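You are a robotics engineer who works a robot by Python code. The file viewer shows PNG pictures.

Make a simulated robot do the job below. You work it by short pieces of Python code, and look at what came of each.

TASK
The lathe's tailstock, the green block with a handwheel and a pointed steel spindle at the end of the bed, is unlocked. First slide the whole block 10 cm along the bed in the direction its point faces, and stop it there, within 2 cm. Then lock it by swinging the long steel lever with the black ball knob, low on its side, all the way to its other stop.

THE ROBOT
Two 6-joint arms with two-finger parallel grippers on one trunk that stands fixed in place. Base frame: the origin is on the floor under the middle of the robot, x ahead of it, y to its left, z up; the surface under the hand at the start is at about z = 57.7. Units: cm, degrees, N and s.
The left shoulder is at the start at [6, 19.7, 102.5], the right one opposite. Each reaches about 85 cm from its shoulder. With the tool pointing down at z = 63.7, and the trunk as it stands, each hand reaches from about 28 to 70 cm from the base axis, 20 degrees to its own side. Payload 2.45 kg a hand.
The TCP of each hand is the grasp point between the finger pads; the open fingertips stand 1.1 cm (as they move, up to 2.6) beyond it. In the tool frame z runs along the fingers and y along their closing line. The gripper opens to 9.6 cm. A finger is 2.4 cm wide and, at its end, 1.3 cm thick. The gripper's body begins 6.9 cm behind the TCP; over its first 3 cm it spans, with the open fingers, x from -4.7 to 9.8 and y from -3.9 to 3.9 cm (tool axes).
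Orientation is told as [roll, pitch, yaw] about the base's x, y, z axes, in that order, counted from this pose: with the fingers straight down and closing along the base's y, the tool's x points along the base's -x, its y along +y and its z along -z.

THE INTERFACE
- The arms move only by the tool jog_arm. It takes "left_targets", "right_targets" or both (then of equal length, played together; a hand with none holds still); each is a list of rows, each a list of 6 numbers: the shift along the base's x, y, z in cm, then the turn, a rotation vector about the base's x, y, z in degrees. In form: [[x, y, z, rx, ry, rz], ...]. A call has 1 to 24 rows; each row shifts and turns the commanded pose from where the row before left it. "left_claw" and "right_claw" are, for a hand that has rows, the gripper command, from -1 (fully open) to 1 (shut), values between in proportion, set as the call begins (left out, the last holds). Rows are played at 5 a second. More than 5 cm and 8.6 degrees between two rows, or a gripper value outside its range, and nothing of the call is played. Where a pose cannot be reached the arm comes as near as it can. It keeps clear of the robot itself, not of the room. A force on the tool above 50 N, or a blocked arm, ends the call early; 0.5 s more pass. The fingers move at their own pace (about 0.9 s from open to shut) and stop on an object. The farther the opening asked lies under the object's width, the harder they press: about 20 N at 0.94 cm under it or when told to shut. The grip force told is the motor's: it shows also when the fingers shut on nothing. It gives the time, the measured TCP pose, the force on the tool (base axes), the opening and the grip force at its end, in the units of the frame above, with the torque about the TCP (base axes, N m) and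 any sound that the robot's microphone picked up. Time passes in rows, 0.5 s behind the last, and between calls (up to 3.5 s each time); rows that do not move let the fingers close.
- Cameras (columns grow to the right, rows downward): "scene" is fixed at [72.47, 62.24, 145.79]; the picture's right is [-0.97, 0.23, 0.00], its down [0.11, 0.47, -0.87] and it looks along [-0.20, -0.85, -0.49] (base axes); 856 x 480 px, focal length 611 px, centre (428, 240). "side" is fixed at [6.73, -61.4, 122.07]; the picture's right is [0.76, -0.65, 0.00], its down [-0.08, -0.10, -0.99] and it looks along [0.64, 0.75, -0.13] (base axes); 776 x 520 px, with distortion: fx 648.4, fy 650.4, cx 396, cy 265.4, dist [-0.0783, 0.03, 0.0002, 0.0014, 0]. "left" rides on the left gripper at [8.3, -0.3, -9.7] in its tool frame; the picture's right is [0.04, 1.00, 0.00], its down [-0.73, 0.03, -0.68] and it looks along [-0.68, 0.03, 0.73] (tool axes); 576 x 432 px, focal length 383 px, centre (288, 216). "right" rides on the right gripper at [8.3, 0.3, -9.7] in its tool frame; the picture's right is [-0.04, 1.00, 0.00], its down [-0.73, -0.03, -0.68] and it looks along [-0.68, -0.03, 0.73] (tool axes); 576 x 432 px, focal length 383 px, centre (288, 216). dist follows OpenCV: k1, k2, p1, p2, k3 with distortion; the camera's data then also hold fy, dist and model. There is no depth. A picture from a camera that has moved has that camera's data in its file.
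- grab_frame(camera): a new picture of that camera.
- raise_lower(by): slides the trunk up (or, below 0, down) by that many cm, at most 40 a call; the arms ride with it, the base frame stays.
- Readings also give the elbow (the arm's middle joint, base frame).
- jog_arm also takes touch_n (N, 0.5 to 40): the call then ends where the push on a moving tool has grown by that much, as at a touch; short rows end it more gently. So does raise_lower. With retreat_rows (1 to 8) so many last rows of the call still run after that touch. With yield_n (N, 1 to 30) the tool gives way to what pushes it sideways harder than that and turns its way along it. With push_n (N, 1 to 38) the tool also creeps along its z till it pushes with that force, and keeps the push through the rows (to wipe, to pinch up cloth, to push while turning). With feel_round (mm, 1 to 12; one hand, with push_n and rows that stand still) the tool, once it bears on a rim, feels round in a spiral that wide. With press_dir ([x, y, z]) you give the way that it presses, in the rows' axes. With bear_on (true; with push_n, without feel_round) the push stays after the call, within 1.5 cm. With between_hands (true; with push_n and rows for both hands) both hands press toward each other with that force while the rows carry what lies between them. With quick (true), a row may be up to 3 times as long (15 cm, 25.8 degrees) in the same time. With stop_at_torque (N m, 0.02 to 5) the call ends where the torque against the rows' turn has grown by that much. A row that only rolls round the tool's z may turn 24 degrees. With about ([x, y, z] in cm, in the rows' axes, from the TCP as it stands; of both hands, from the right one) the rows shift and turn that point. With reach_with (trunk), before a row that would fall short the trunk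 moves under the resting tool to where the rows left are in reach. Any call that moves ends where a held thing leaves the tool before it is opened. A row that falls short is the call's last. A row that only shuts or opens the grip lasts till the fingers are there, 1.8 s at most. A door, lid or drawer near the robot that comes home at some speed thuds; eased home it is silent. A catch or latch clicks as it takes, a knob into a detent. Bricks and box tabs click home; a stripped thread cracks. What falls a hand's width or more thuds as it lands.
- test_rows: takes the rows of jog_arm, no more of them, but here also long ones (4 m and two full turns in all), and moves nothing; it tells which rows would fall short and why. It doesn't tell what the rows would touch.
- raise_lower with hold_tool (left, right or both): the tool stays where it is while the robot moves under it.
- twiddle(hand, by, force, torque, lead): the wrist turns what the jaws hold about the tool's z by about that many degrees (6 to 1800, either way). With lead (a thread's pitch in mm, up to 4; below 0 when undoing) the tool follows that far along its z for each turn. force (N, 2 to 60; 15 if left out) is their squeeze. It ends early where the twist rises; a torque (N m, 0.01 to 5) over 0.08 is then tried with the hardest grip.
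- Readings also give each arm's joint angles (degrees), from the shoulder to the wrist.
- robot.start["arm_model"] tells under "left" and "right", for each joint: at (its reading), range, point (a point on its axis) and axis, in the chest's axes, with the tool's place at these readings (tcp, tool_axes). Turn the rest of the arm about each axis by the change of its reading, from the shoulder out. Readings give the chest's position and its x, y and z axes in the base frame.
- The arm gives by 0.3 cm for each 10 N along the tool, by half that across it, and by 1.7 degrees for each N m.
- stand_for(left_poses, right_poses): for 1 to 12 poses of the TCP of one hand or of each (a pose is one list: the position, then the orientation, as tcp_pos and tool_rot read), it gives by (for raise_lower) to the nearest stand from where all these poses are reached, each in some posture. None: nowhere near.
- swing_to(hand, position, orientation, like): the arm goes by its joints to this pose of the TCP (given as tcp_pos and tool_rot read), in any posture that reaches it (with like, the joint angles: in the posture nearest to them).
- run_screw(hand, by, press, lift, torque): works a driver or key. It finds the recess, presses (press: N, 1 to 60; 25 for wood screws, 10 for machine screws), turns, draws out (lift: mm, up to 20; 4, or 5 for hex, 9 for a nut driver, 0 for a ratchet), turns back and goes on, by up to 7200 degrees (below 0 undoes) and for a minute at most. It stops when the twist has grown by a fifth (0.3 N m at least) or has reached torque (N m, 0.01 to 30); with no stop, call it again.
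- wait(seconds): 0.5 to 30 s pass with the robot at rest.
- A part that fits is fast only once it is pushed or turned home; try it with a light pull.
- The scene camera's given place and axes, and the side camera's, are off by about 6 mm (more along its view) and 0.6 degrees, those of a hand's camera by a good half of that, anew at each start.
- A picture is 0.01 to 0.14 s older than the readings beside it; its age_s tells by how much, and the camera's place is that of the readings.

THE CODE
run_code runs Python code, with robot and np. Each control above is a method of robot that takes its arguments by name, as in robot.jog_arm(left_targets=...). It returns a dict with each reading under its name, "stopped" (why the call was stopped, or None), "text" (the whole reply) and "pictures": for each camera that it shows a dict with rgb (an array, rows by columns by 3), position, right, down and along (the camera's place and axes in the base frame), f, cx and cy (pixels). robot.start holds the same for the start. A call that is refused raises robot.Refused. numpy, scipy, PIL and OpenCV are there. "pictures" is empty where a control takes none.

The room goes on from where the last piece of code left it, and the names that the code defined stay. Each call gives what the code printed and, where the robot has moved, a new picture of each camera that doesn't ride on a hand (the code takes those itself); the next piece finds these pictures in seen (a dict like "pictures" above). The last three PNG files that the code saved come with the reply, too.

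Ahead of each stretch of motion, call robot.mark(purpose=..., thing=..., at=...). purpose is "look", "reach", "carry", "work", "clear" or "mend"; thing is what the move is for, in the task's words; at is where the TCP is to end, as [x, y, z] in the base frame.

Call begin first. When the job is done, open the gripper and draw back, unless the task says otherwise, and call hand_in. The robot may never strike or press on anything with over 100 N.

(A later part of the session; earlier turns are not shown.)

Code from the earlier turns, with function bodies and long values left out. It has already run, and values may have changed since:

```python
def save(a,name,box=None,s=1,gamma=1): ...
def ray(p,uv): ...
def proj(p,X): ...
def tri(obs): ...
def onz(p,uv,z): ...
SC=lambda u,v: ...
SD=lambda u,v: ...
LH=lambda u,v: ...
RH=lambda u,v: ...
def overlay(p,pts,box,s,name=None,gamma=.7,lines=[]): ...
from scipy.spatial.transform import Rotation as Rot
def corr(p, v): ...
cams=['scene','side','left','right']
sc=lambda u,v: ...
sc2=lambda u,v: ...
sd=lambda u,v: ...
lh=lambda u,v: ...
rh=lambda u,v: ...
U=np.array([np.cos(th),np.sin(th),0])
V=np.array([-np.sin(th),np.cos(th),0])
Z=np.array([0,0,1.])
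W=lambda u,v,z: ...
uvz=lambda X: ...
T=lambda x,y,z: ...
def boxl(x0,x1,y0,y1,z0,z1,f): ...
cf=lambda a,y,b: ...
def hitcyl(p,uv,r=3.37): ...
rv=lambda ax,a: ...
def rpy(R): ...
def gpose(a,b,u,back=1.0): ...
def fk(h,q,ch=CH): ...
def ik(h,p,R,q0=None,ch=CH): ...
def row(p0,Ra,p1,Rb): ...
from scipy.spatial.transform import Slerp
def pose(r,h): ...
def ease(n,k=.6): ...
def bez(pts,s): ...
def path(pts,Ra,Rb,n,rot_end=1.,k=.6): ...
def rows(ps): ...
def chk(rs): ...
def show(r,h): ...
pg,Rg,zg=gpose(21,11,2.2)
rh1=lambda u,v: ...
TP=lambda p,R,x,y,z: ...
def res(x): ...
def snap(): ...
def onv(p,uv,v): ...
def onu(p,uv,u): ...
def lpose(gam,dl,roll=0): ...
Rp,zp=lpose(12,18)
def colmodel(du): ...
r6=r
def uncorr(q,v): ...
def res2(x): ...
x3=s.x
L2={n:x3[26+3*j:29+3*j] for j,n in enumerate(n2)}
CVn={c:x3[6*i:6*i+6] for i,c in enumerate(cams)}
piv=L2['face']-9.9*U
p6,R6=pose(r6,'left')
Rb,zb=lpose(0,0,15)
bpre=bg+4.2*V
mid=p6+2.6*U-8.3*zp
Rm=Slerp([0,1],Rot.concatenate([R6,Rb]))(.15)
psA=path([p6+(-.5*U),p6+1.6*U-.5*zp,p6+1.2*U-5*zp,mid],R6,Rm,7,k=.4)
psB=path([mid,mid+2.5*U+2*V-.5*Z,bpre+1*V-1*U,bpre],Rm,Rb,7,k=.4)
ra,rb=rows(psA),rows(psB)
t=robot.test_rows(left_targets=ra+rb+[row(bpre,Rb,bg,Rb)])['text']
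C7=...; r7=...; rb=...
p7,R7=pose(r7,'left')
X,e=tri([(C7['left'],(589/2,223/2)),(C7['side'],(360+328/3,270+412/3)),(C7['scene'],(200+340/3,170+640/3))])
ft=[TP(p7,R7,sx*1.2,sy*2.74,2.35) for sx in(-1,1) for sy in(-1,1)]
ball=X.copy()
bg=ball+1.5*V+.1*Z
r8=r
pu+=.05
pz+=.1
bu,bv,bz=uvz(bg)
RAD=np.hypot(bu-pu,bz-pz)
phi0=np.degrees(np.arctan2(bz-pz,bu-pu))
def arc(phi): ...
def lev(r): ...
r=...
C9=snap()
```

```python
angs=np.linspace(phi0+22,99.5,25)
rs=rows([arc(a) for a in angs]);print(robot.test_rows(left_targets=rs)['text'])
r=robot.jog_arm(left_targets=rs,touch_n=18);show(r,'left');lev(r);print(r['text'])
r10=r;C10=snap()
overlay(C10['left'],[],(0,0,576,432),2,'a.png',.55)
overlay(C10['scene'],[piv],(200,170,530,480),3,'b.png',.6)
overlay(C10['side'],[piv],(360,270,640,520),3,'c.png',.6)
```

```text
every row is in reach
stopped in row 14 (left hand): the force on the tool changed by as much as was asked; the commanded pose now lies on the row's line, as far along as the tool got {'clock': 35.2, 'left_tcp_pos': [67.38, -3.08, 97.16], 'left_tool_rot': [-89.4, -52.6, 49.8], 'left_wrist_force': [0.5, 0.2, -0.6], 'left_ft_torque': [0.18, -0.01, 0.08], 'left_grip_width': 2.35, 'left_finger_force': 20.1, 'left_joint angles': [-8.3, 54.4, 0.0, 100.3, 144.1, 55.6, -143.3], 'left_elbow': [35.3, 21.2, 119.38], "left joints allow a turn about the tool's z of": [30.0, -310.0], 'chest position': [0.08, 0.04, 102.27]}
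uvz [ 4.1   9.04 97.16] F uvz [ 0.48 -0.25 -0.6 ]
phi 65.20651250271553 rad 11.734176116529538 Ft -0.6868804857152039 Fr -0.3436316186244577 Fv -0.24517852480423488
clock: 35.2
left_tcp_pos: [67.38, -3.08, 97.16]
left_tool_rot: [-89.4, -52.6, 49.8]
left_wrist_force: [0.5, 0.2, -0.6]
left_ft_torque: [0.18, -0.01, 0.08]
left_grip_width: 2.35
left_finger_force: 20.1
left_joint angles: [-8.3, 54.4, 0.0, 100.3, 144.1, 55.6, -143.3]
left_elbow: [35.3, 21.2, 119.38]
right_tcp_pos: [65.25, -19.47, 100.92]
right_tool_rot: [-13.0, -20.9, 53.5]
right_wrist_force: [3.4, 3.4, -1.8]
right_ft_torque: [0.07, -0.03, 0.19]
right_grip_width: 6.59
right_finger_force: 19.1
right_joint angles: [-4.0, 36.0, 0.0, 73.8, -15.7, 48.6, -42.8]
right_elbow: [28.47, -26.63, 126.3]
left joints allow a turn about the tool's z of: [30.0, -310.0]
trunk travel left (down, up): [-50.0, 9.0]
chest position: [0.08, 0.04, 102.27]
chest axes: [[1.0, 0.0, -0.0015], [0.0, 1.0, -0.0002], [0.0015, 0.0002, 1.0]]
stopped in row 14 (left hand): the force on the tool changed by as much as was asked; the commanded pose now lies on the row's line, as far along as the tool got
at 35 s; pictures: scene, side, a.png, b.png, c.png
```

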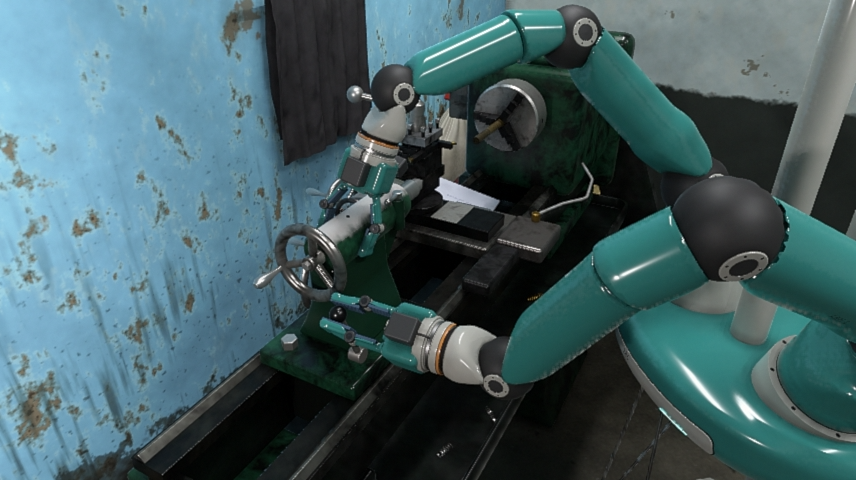

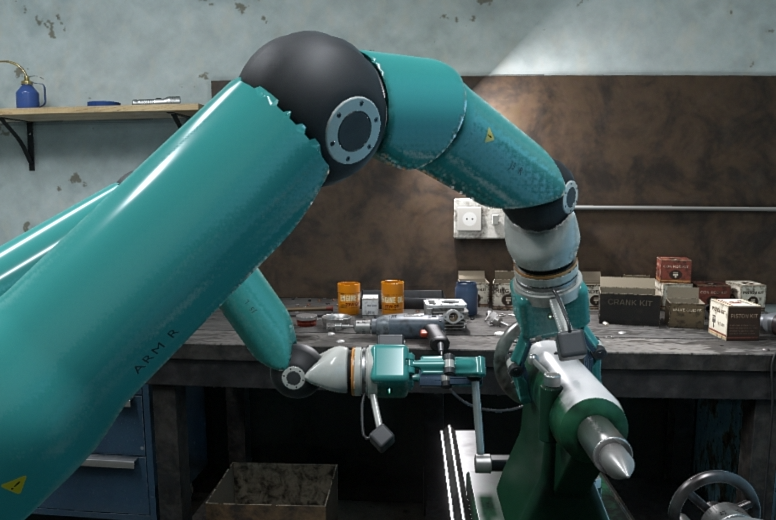

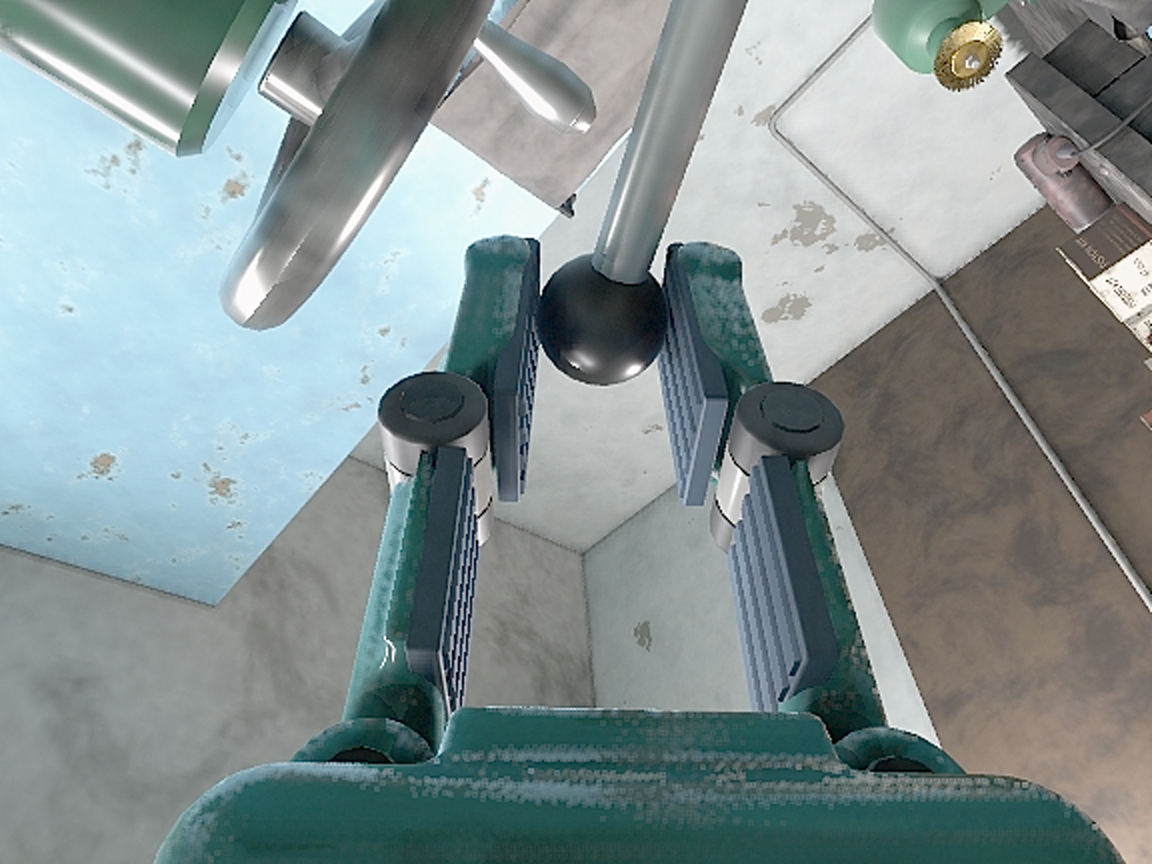

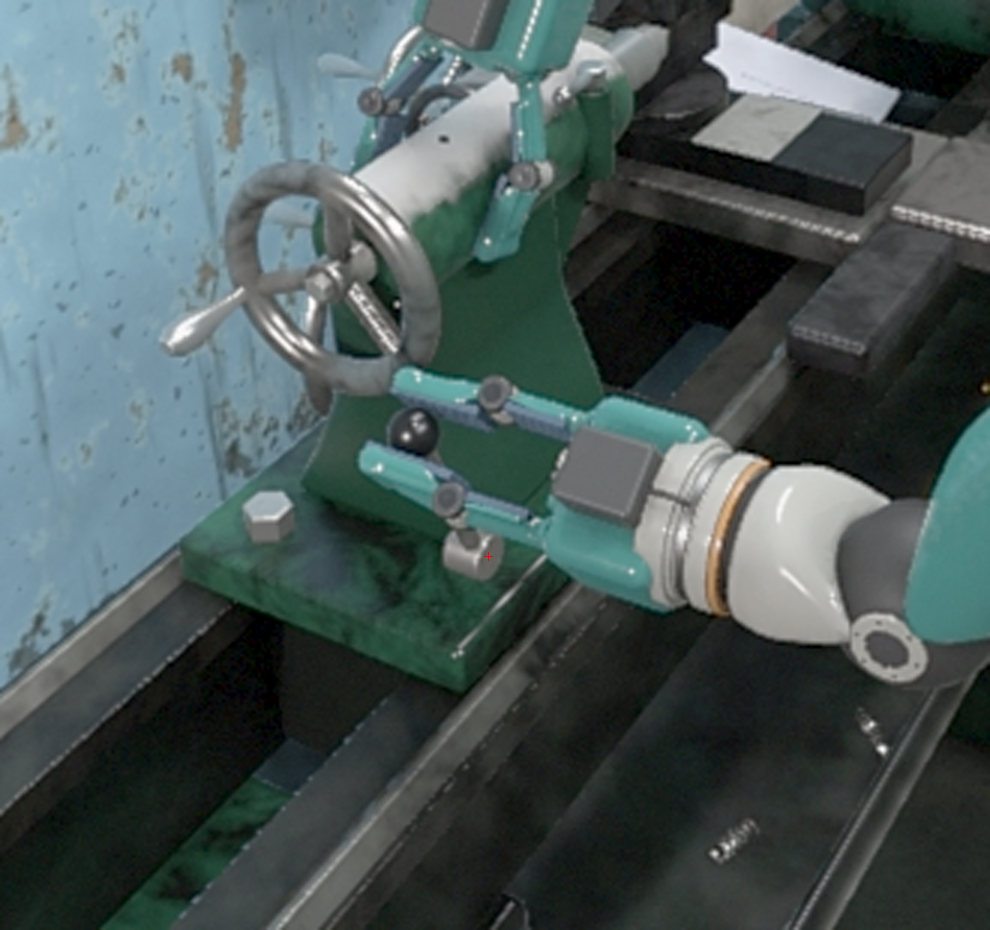

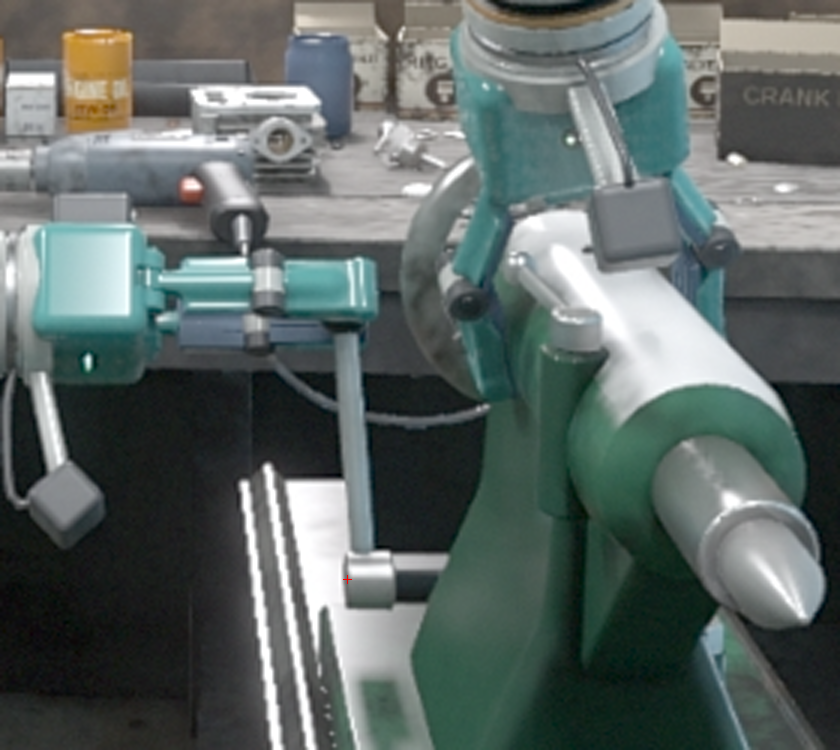

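```python
a0=lev(r10)
rs=rows([arc(a) for a in a0+np.arange(0,17)*1.25])
robot.mark(purpose='work',thing='lever with the black ball knob',at=[float(v) for v in arc(a0+2)[0]])
r=robot.jog_arm(left_targets=rs,touch_n=33);show(r,'left');lev(r);print(r['text'])
r11=r;C11=snap()
overlay(C11['left'],[],(0,0,576,432),2,'a.png',.55)
overlay(C11['scene'],[piv],(200,170,530,480),3,'b.png',.6)
overlay(C11['side'],[piv],(360,270,640,520),3,'c.png',.6)
```

```text
phi 65.20651250271553 rad 11.734176116529538 Ft -0.6868804857152039 Fr -0.3436316186244577 Fv -0.24517852480423488
None {'clock': 38.9, 'left_tcp_pos': [65.83, -5.0, 97.91], 'left_tool_rot': [-89.1, -66.5, 51.0], 'left_wrist_force': [17.9, 16.8, -7.1], 'left_ft_torque': [0.14, 0.01, 0.36], 'left_grip_width': 2.34, 'left_finger_force': 19.5, 'left_joint angles': [-12.2, 52.9, 0.0, 104.6, 151.6, 57.3, -161.9], 'left_elbow': [34.19, 20.27, 120.89], "left joints allow a turn about the tool's z of": [10.0, -330.0], 'chest position': [0.27, 0.17, 102.36]}
uvz [ 1.64  8.94 97.91] F uvz [24.43 -2.44 -7.1 ]
phi 77.84973859210493 rad 11.663862637037527 Ft -25.374713795235312 Fr -1.799537638704492 Fv -2.4383527424842715
clock: 38.9
left_tcp_pos: [65.83, -5.0, 97.91]
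left_tool_rot: [-89.1, -66.5, 51.0]
left_wrist_force: [17.9, 16.8, -7.1]
left_ft_torque: [0.14, 0.01, 0.36]
left_grip_width: 2.34
left_finger_force: 19.5
left_joint angles: [-12.2, 52.9, 0.0, 104.6, 151.6, 57.3, -161.9]
left_elbow: [34.19, 20.27, 120.89]
right_tcp_pos: [65.24, -19.47, 100.94]
right_tool_rot: [-13.2, -20.5, 53.5]
right_wrist_force: [-3.9, 1.1, -0.3]
right_ft_torque: [0.07, 0.1, 0.27]
right_grip_width: 6.59
right_finger_force: 18.9
right_joint angles: [-4.1, 35.6, 0.0, 74.4, -16.1, 48.5, -42.6]
right_elbow: [28.42, -27.02, 126.62]
left joints allow a turn about the tool's z of: [10.0, -330.0]
trunk travel left (down, up): [-50.0, 9.0]
chest position: [0.27, 0.17, 102.36]
chest axes: [[1.0, 0.0001, -0.0034], [-0.0001, 1.0, -0.0018], [0.0034, 0.0018, 1.0]]
at 39 s; pictures: scene, side, a.png, b.png, c.png
```

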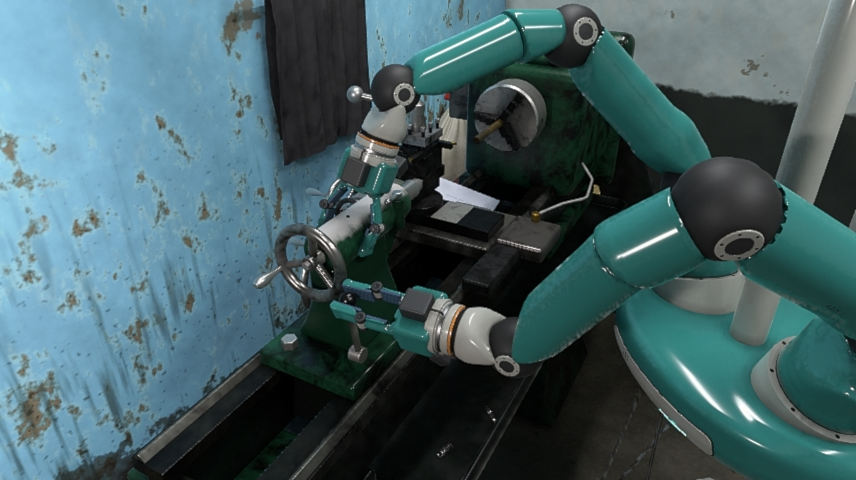

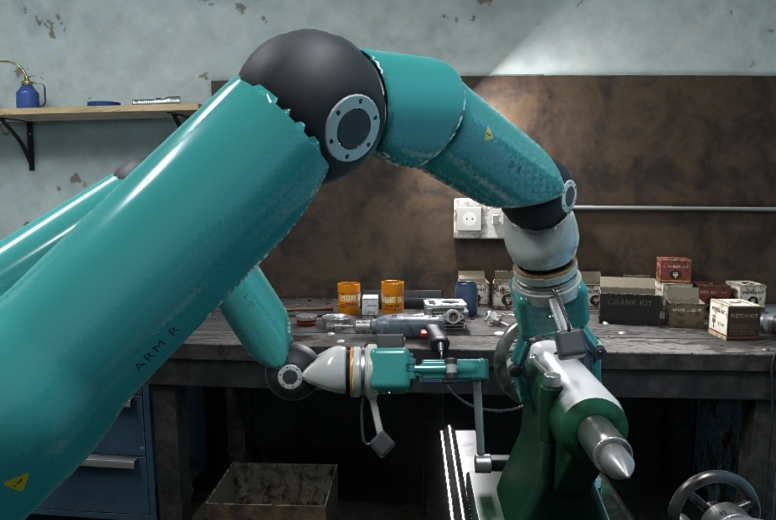

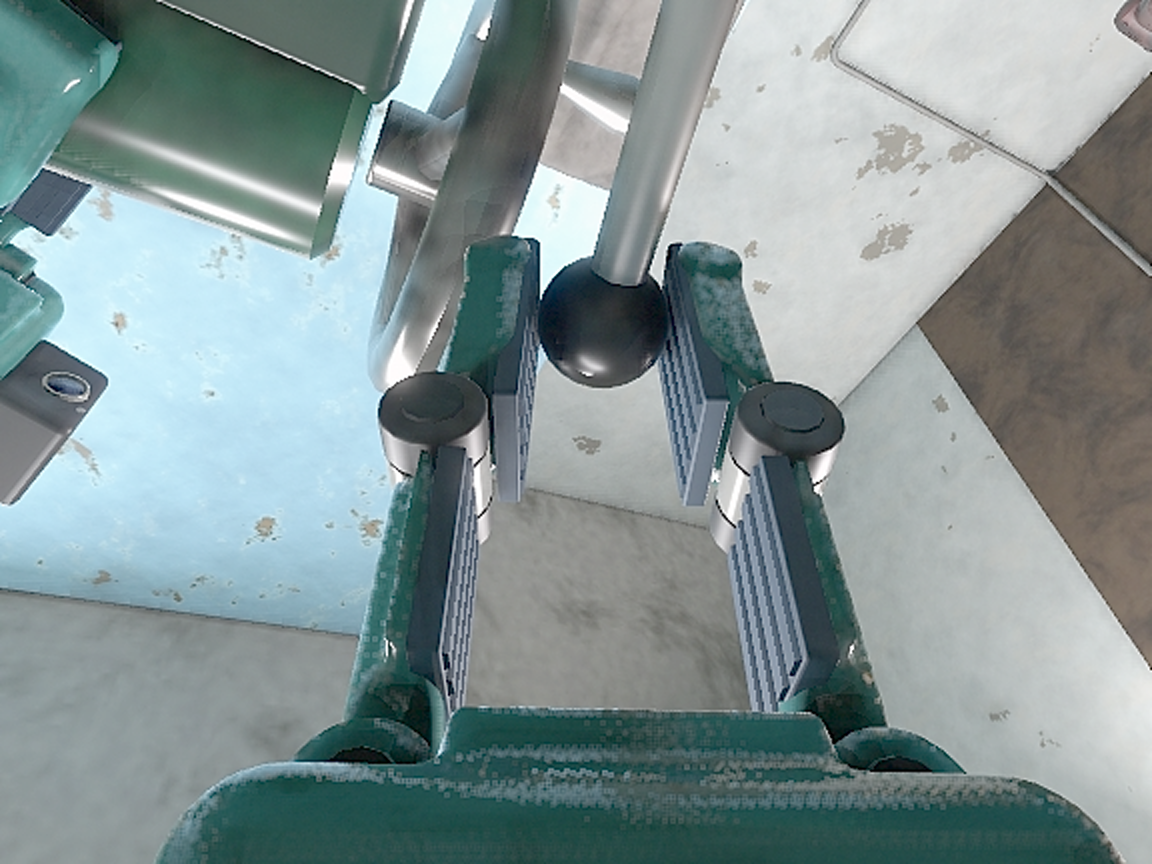

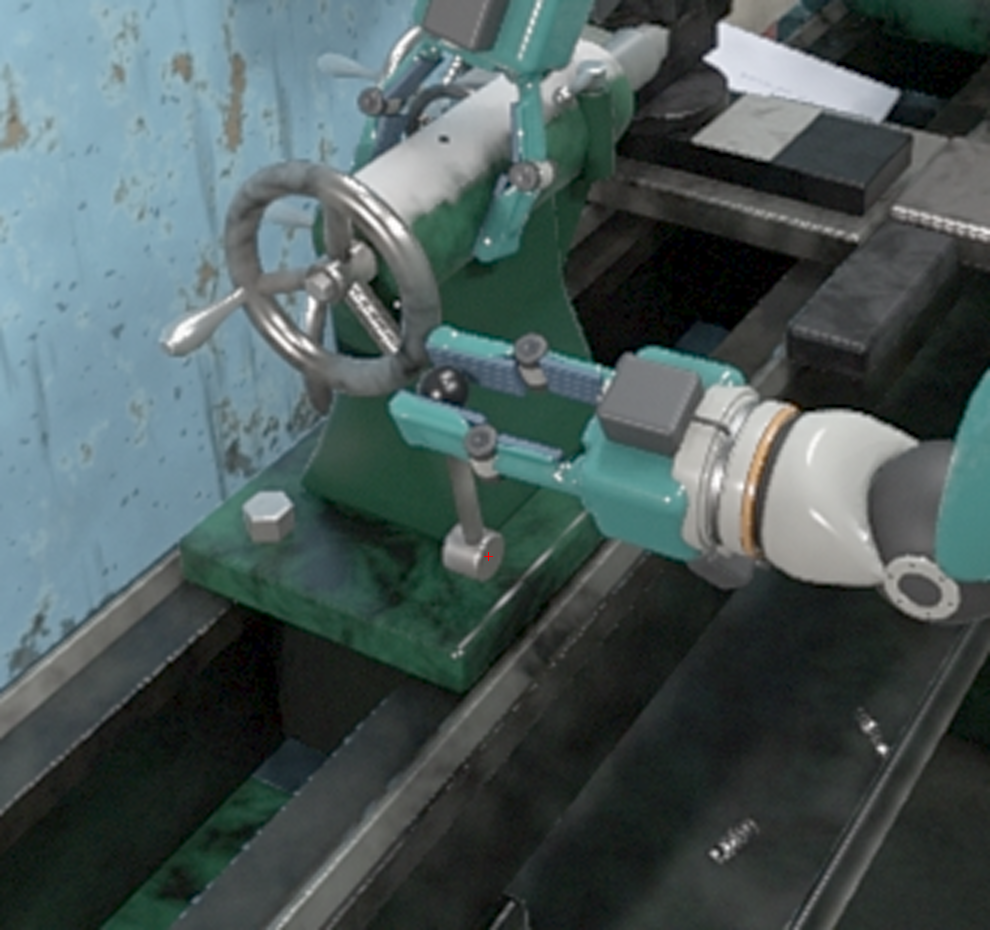

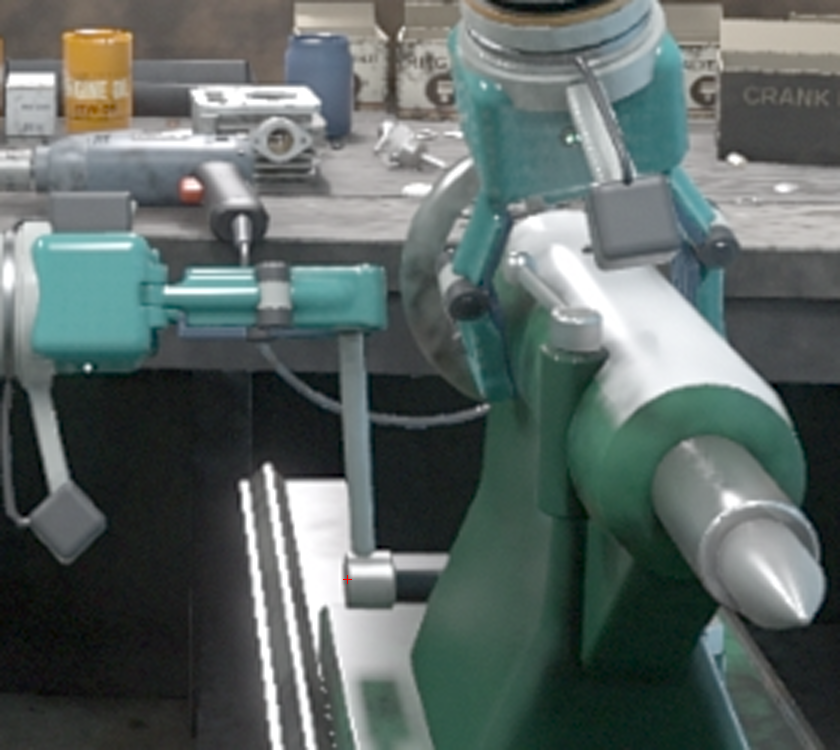

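```python
ac=a0+20
Rfix=arc(ac)[1]
rs=rows([(arc(a)[0],Rfix) for a in ac+np.arange(0,15)*1.0])
robot.mark(purpose='work',thing='lever with the black ball knob',at=[float(v) for v in arc(80)[0]])
r=robot.jog_arm(left_targets=rs,touch_n=13);show(r,'left');lev(r);print(r['text'])
r12=r;C12=snap()
overlay(C12['left'],[],(0,0,576,432),2,'a.png',.55)
overlay(C12['scene'],[piv],(200,170,530,480),3,'b.png',.6)
overlay(C12['side'],[piv],(360,270,640,520),3,'c.png',.6)
```

```text
stopped in row 5 (left hand): the force on the tool changed by as much as was asked; the commanded pose now lies on the row's line, as far along as the tool got {'clock': 40.4, 'left_tcp_pos': [65.83, -5.02, 97.91], 'left_tool_rot': [-89.1, -66.3, 51.9], 'left_wrist_force': [5.1, 3.6, -2.3], 'left_ft_torque': [0.02, -0.04, 0.03], 'left_grip_width': 2.35, 'left_finger_force': 19.9, 'left_joint angles': [-12.5, 53.0, 0.0, 104.8, 153.2, 57.6, -162.6], 'left_elbow': [34.25, 19.46, 120.9], "left joints allow a turn about the tool's z of": [10.0, -330.0], 'chest position': [0.1, 0.04, 102.43]}
uvz [ 1.62  8.93 97.91] F uvz [ 6.07 -1.48 -2.3 ]
phi 77.92211672240758 rad 11.660700537049763 Ft -6.41281804209479 Fr -0.9798650269752978 Fv -1.4750014535227551
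clock: 40.4
left_tcp_pos: [65.83, -5.02, 97.91]
left_tool_rot: [-89.1, -66.3, 51.9]
left_wrist_force: [5.1, 3.6, -2.3]
left_ft_torque: [0.02, -0.04, 0.03]
left_grip_width: 2.35
left_finger_force: 19.9
left_joint angles: [-12.5, 53.0, 0.0, 104.8, 153.2, 57.6, -162.6]
left_elbow: [34.25, 19.46, 120.9]
right_tcp_pos: [65.24, -19.47, 100.93]
right_tool_rot: [-13.4, -20.9, 53.5]
right_wrist_force: [4.1, 3.6, -1.3]
right_ft_torque: [0.1, 0.0, 0.1]
right_grip_width: 6.59
right_finger_force: 18.8
right_joint angles: [-4.1, 35.7, 0.0, 74.4, -16.0, 48.2, -42.6]
right_elbow: [28.59, -27.03, 126.81]
left joints allow a turn about the tool's z of: [10.0, -330.0]
trunk travel left (down, up): [-50.0, 9.0]
chest position: [0.1, 0.04, 102.43]
chest axes: [[1.0, 0.0001, -0.0024], [-0.0001, 1.0, -0.0008], [0.0024, 0.0008, 1.0]]
stopped in row 5 (left hand): the force on the tool changed by as much as was asked; the commanded pose now lies on the row's line, as far along as the tool got
at 40 s; pictures: scene, side, a.png, b.png, c.png
```

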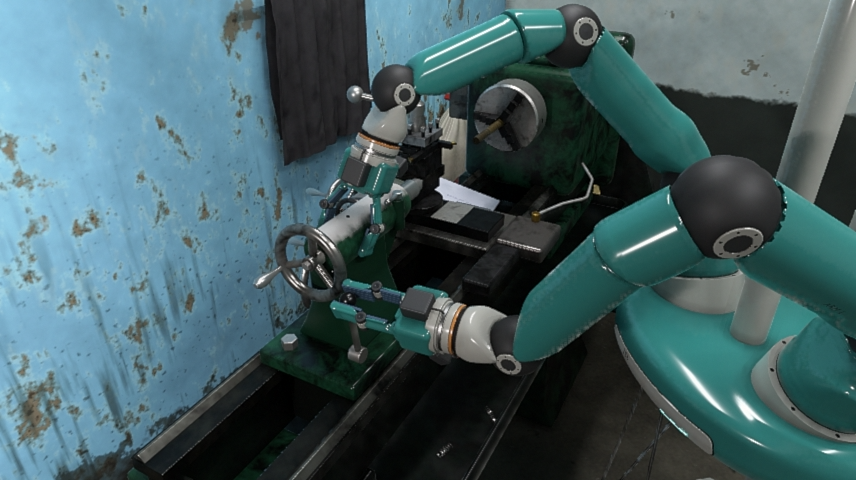

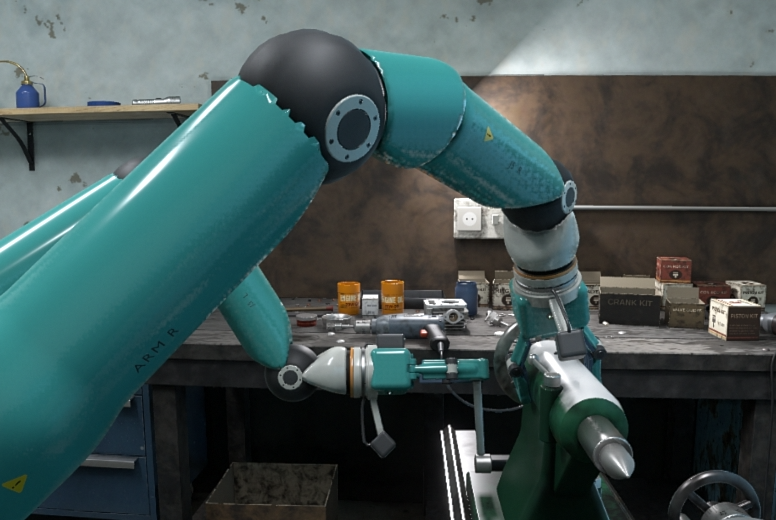

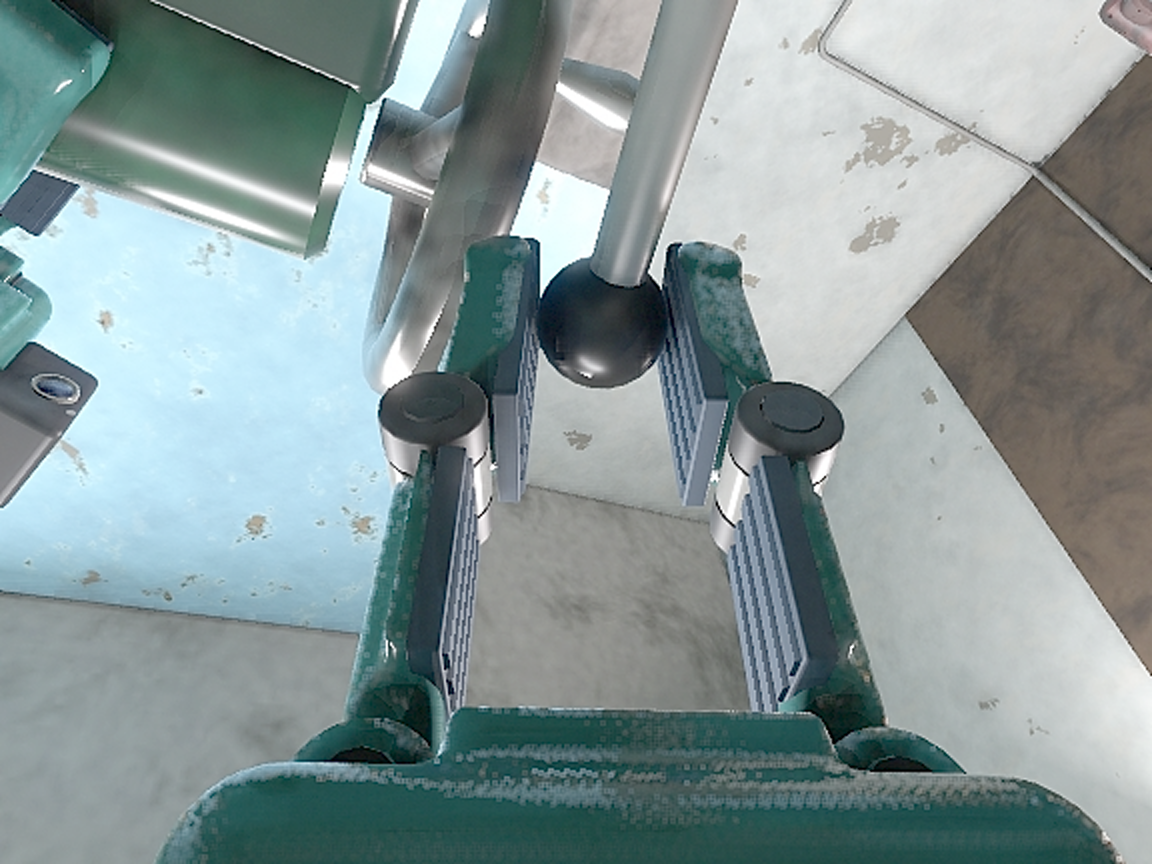

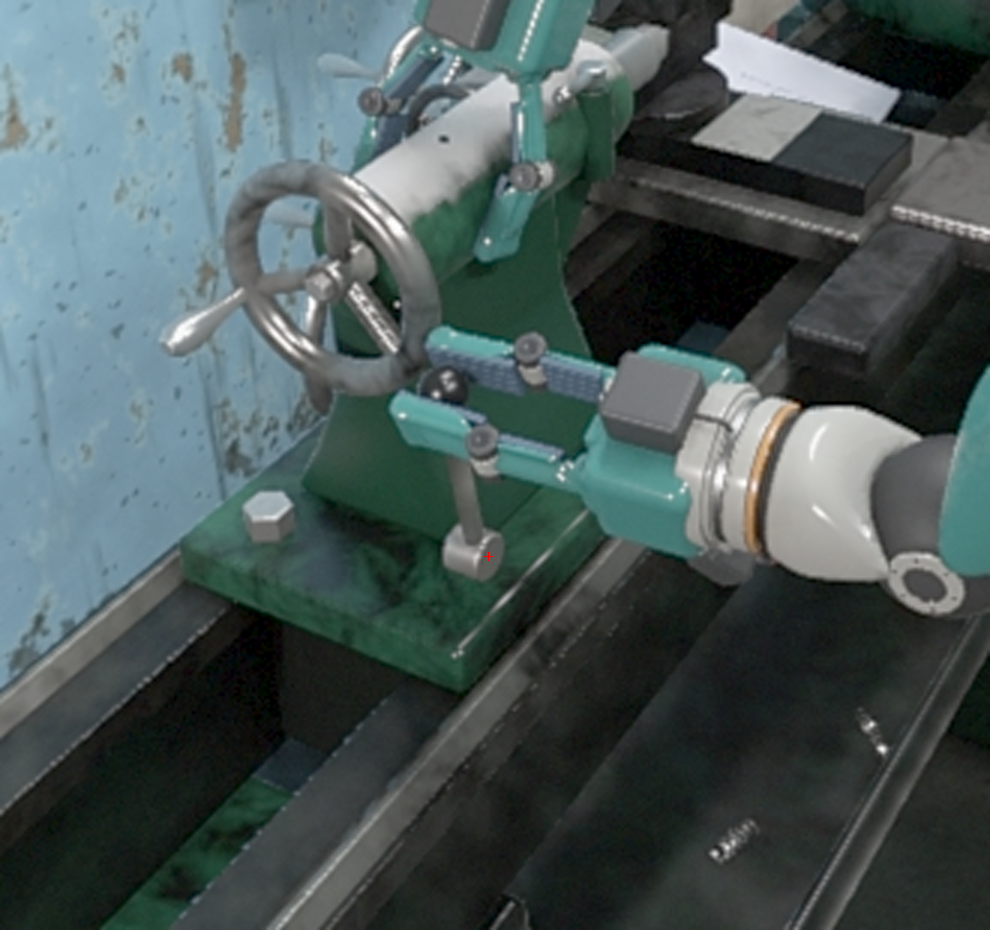

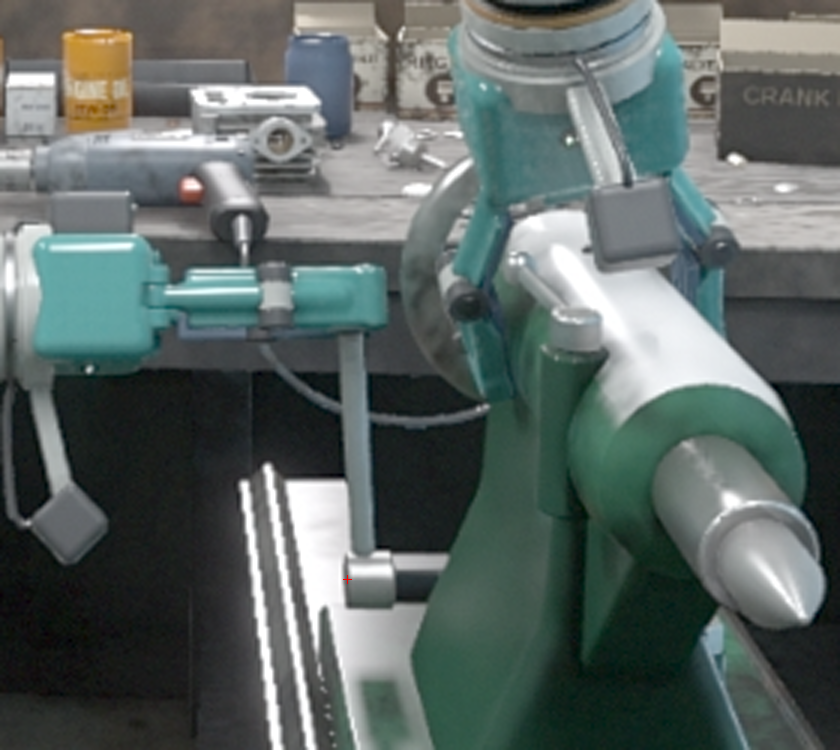

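```python
pl,Rl=pose(r12,'left');pr2,Rr2=pose(r12,'right')
le=pl+13*V+2*U+4*Z;Rle=lpose(4,15,50)[0]
re=pr2-2*U+6*V+12*Z
rl=rows(path([pl,pl+7*V,le],Rl,Rl,3,k=.5)[:1]+[(bez([pl,pl+8*V,le],s),Slerp([0,1],Rot.concatenate([Rl,Rle]))(s**2)) for s in ease(10,.7)[1:]])
rr=rows(path([pr2,pr2+7*(-zg+.25*U),re],Rr2,Rr2,10,k=.7));chk(rl);chk(rr)
t=robot.test_rows(left_targets=rl,right_targets=rr)['text'];print(t)
if t.startswith('every row'):
    robot.mark(purpose='clear',thing='lever and tailstock',at=[float(v) for v in le])
    r=robot.jog_arm(left_targets=[[0]*6],right_targets=[[0]*6],left_claw=-.2,right_claw=-1);show(r,'left');show(r,'right')
    if r['left_grip_width']>4 and r['right_grip_width']>9:
        r=robot.jog_arm(left_targets=rl,right_targets=rr,left_claw=-1);show(r,'left');show(r,'right')
r13=r;C13=snap()
pts=[X-10*U for k,X in L2.items() if k!='ball']+[W(pu+RAD*np.cos(np.radians(77.9)),7.57,pz-.1+RAD*np.sin(np.radians(77.9)))]
overlay(C13['scene'],pts,(220,150,470,420),4,'b.png',.6)
overlay(C13['side'],pts,(420,290,660,520),4,'c.png',.6)
```

```text
max step 1.8636813075060208 4.126442454930615
max step 1.8291669948168545 0.0
every row is in reach
None {'clock': 42.6, 'left_tcp_pos': [65.82, -4.99, 97.9], 'left_tool_rot': [-89.0, -66.3, 51.9], 'left_wrist_force': [0.6, 0.9, -0.3], 'left_mean force': [0.33, -0.27, 0.04], 'left_ft_torque': [-0.02, 0.01, 0.01], 'left_grip_width': 5.81, 'left_finger_force': 0.0, 'left_joint angles': [-12.3, 53.2, 0.0, 104.5, 152.9, 57.4, -162.4], 'left_elbow': [34.31, 19.85, 121.19], "left joints allow a turn about the tool's z of": [10.0, -330.0], 'chest position': [0.13, 0.08, 102.42]}
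uvz [ 1.64  8.96 97.9 ] F uvz [ 1.07  0.14 -0.3 ]
None {'clock': 42.6, 'right_tcp_pos': [65.22, -19.44, 100.92], 'right_tool_rot': [-13.7, -20.9, 53.5], 'right_wrist_force': [0.2, -0.4, -0.7], 'right_mean force': [0.3, -0.22, 0.26], 'right_ft_torque': [0.03, -0.02, -0.01], 'right_grip_width': 9.6, 'right_finger_force': 0.0, 'right_joint angles': [-4.3, 35.9, 0.0, 74.5, -16.6, 47.9, -42.0], 'right_elbow': [28.47, -26.69, 126.71], "right joints allow a turn about the tool's z of": [210.0, -130.0], 'chest position': [0.13, 0.08, 102.42]}
uvz [ -9.64  -0.09 100.92] F uvz [-0.17 -0.41 -0.7 ]
None {'clock': 45.2, 'left_tcp_pos': [57.05, 4.9, 102.05], 'left_tool_rot': [-68.3, -46.7, 28.5], 'left_wrist_force': [0.7, -0.5, 0.3], 'left_ft_torque': [-0.01, 0.0, 0.01], 'left_grip_width': 9.62, 'left_finger_force': 0.0, 'left_joint angles': [-2.2, 27.5, 0.0, 122.5, 124.6, 40.5, -126.8], 'left_elbow': [24.65, 28.41, 129.16], "left joints allow a turn about the tool's z of": [40.0, -300.0], 'chest position': [0.12, 0.08, 102.42]}
uvz [  3.32  22.07 102.05] F uvz [ 0.08 -0.86  0.3 ]
None {'clock': 45.2, 'right_tcp_pos': [59.17, -17.25, 112.93], 'right_tool_rot': [-13.2, -20.5, 53.3], 'right_wrist_force': [-0.4, 0.6, -0.2], 'right_ft_torque': [0.02, 0.04, -0.01], 'right_grip_width': 9.6, 'right_finger_force': 0.0, 'right_joint angles': [-12.7, 23.8, 0.0, 73.3, -17.2, 63.4, -37.2], 'right_elbow': [22.48, -26.38, 131.26], "right joints allow a turn about the tool's z of": [210.0, -130.0], 'chest position': [0.12, 0.08, 102.42]}
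uvz [-11.97   5.91 112.93] F uvz [ 0.19  0.7  -0.2 ]
at 45 s; pictures: scene, side, b.png, c.png
```

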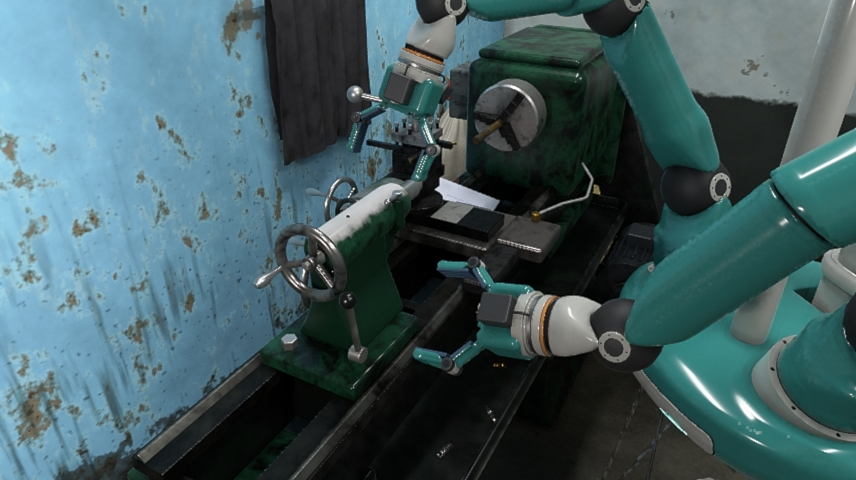

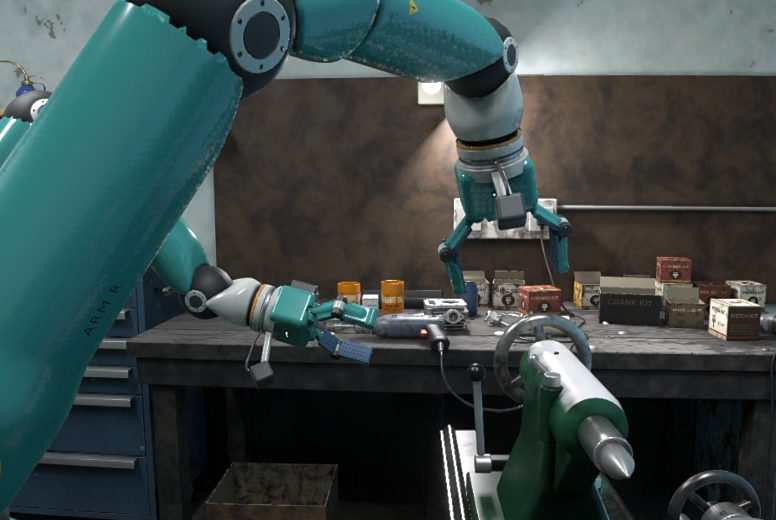

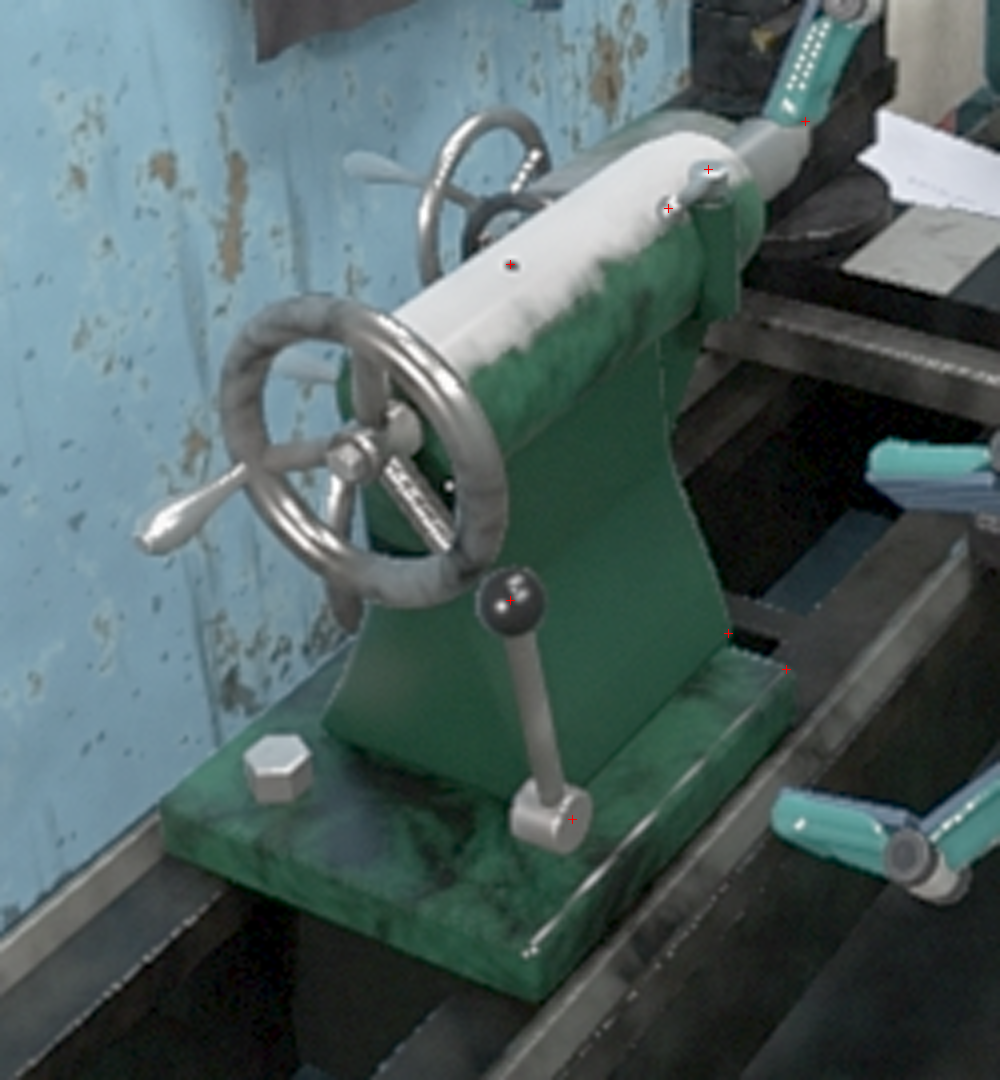

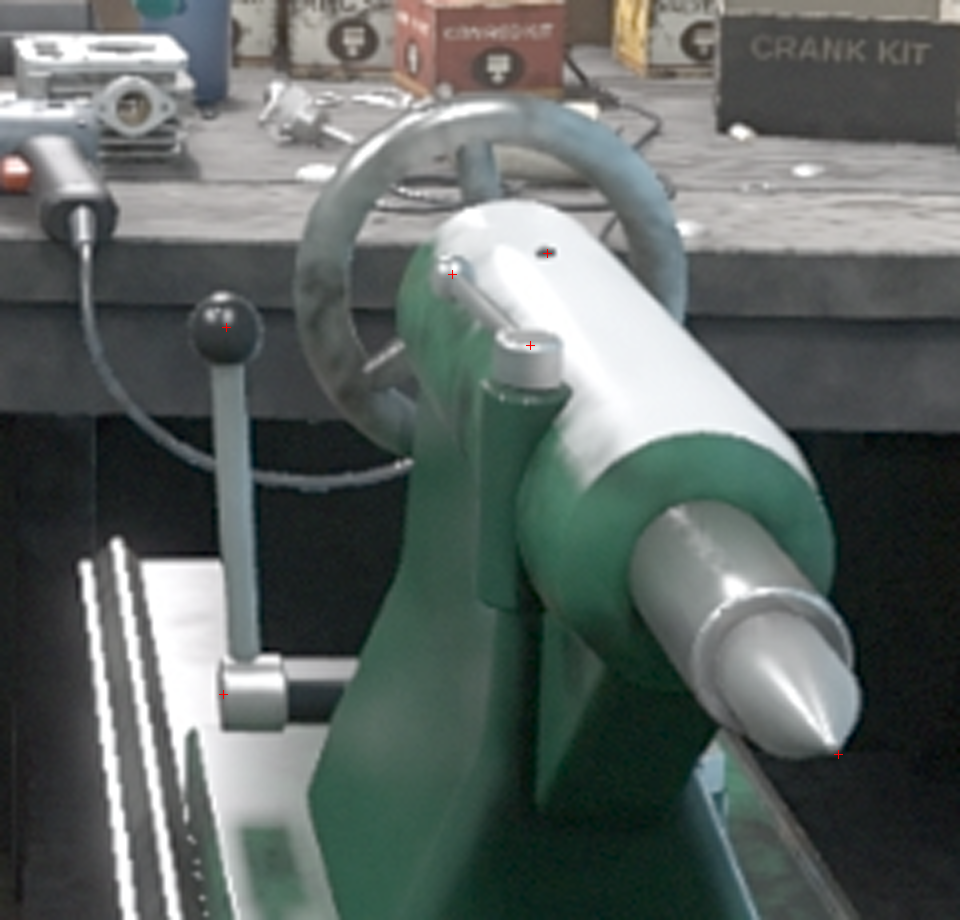

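Request:
hand_in()

```text
Handed in.
```

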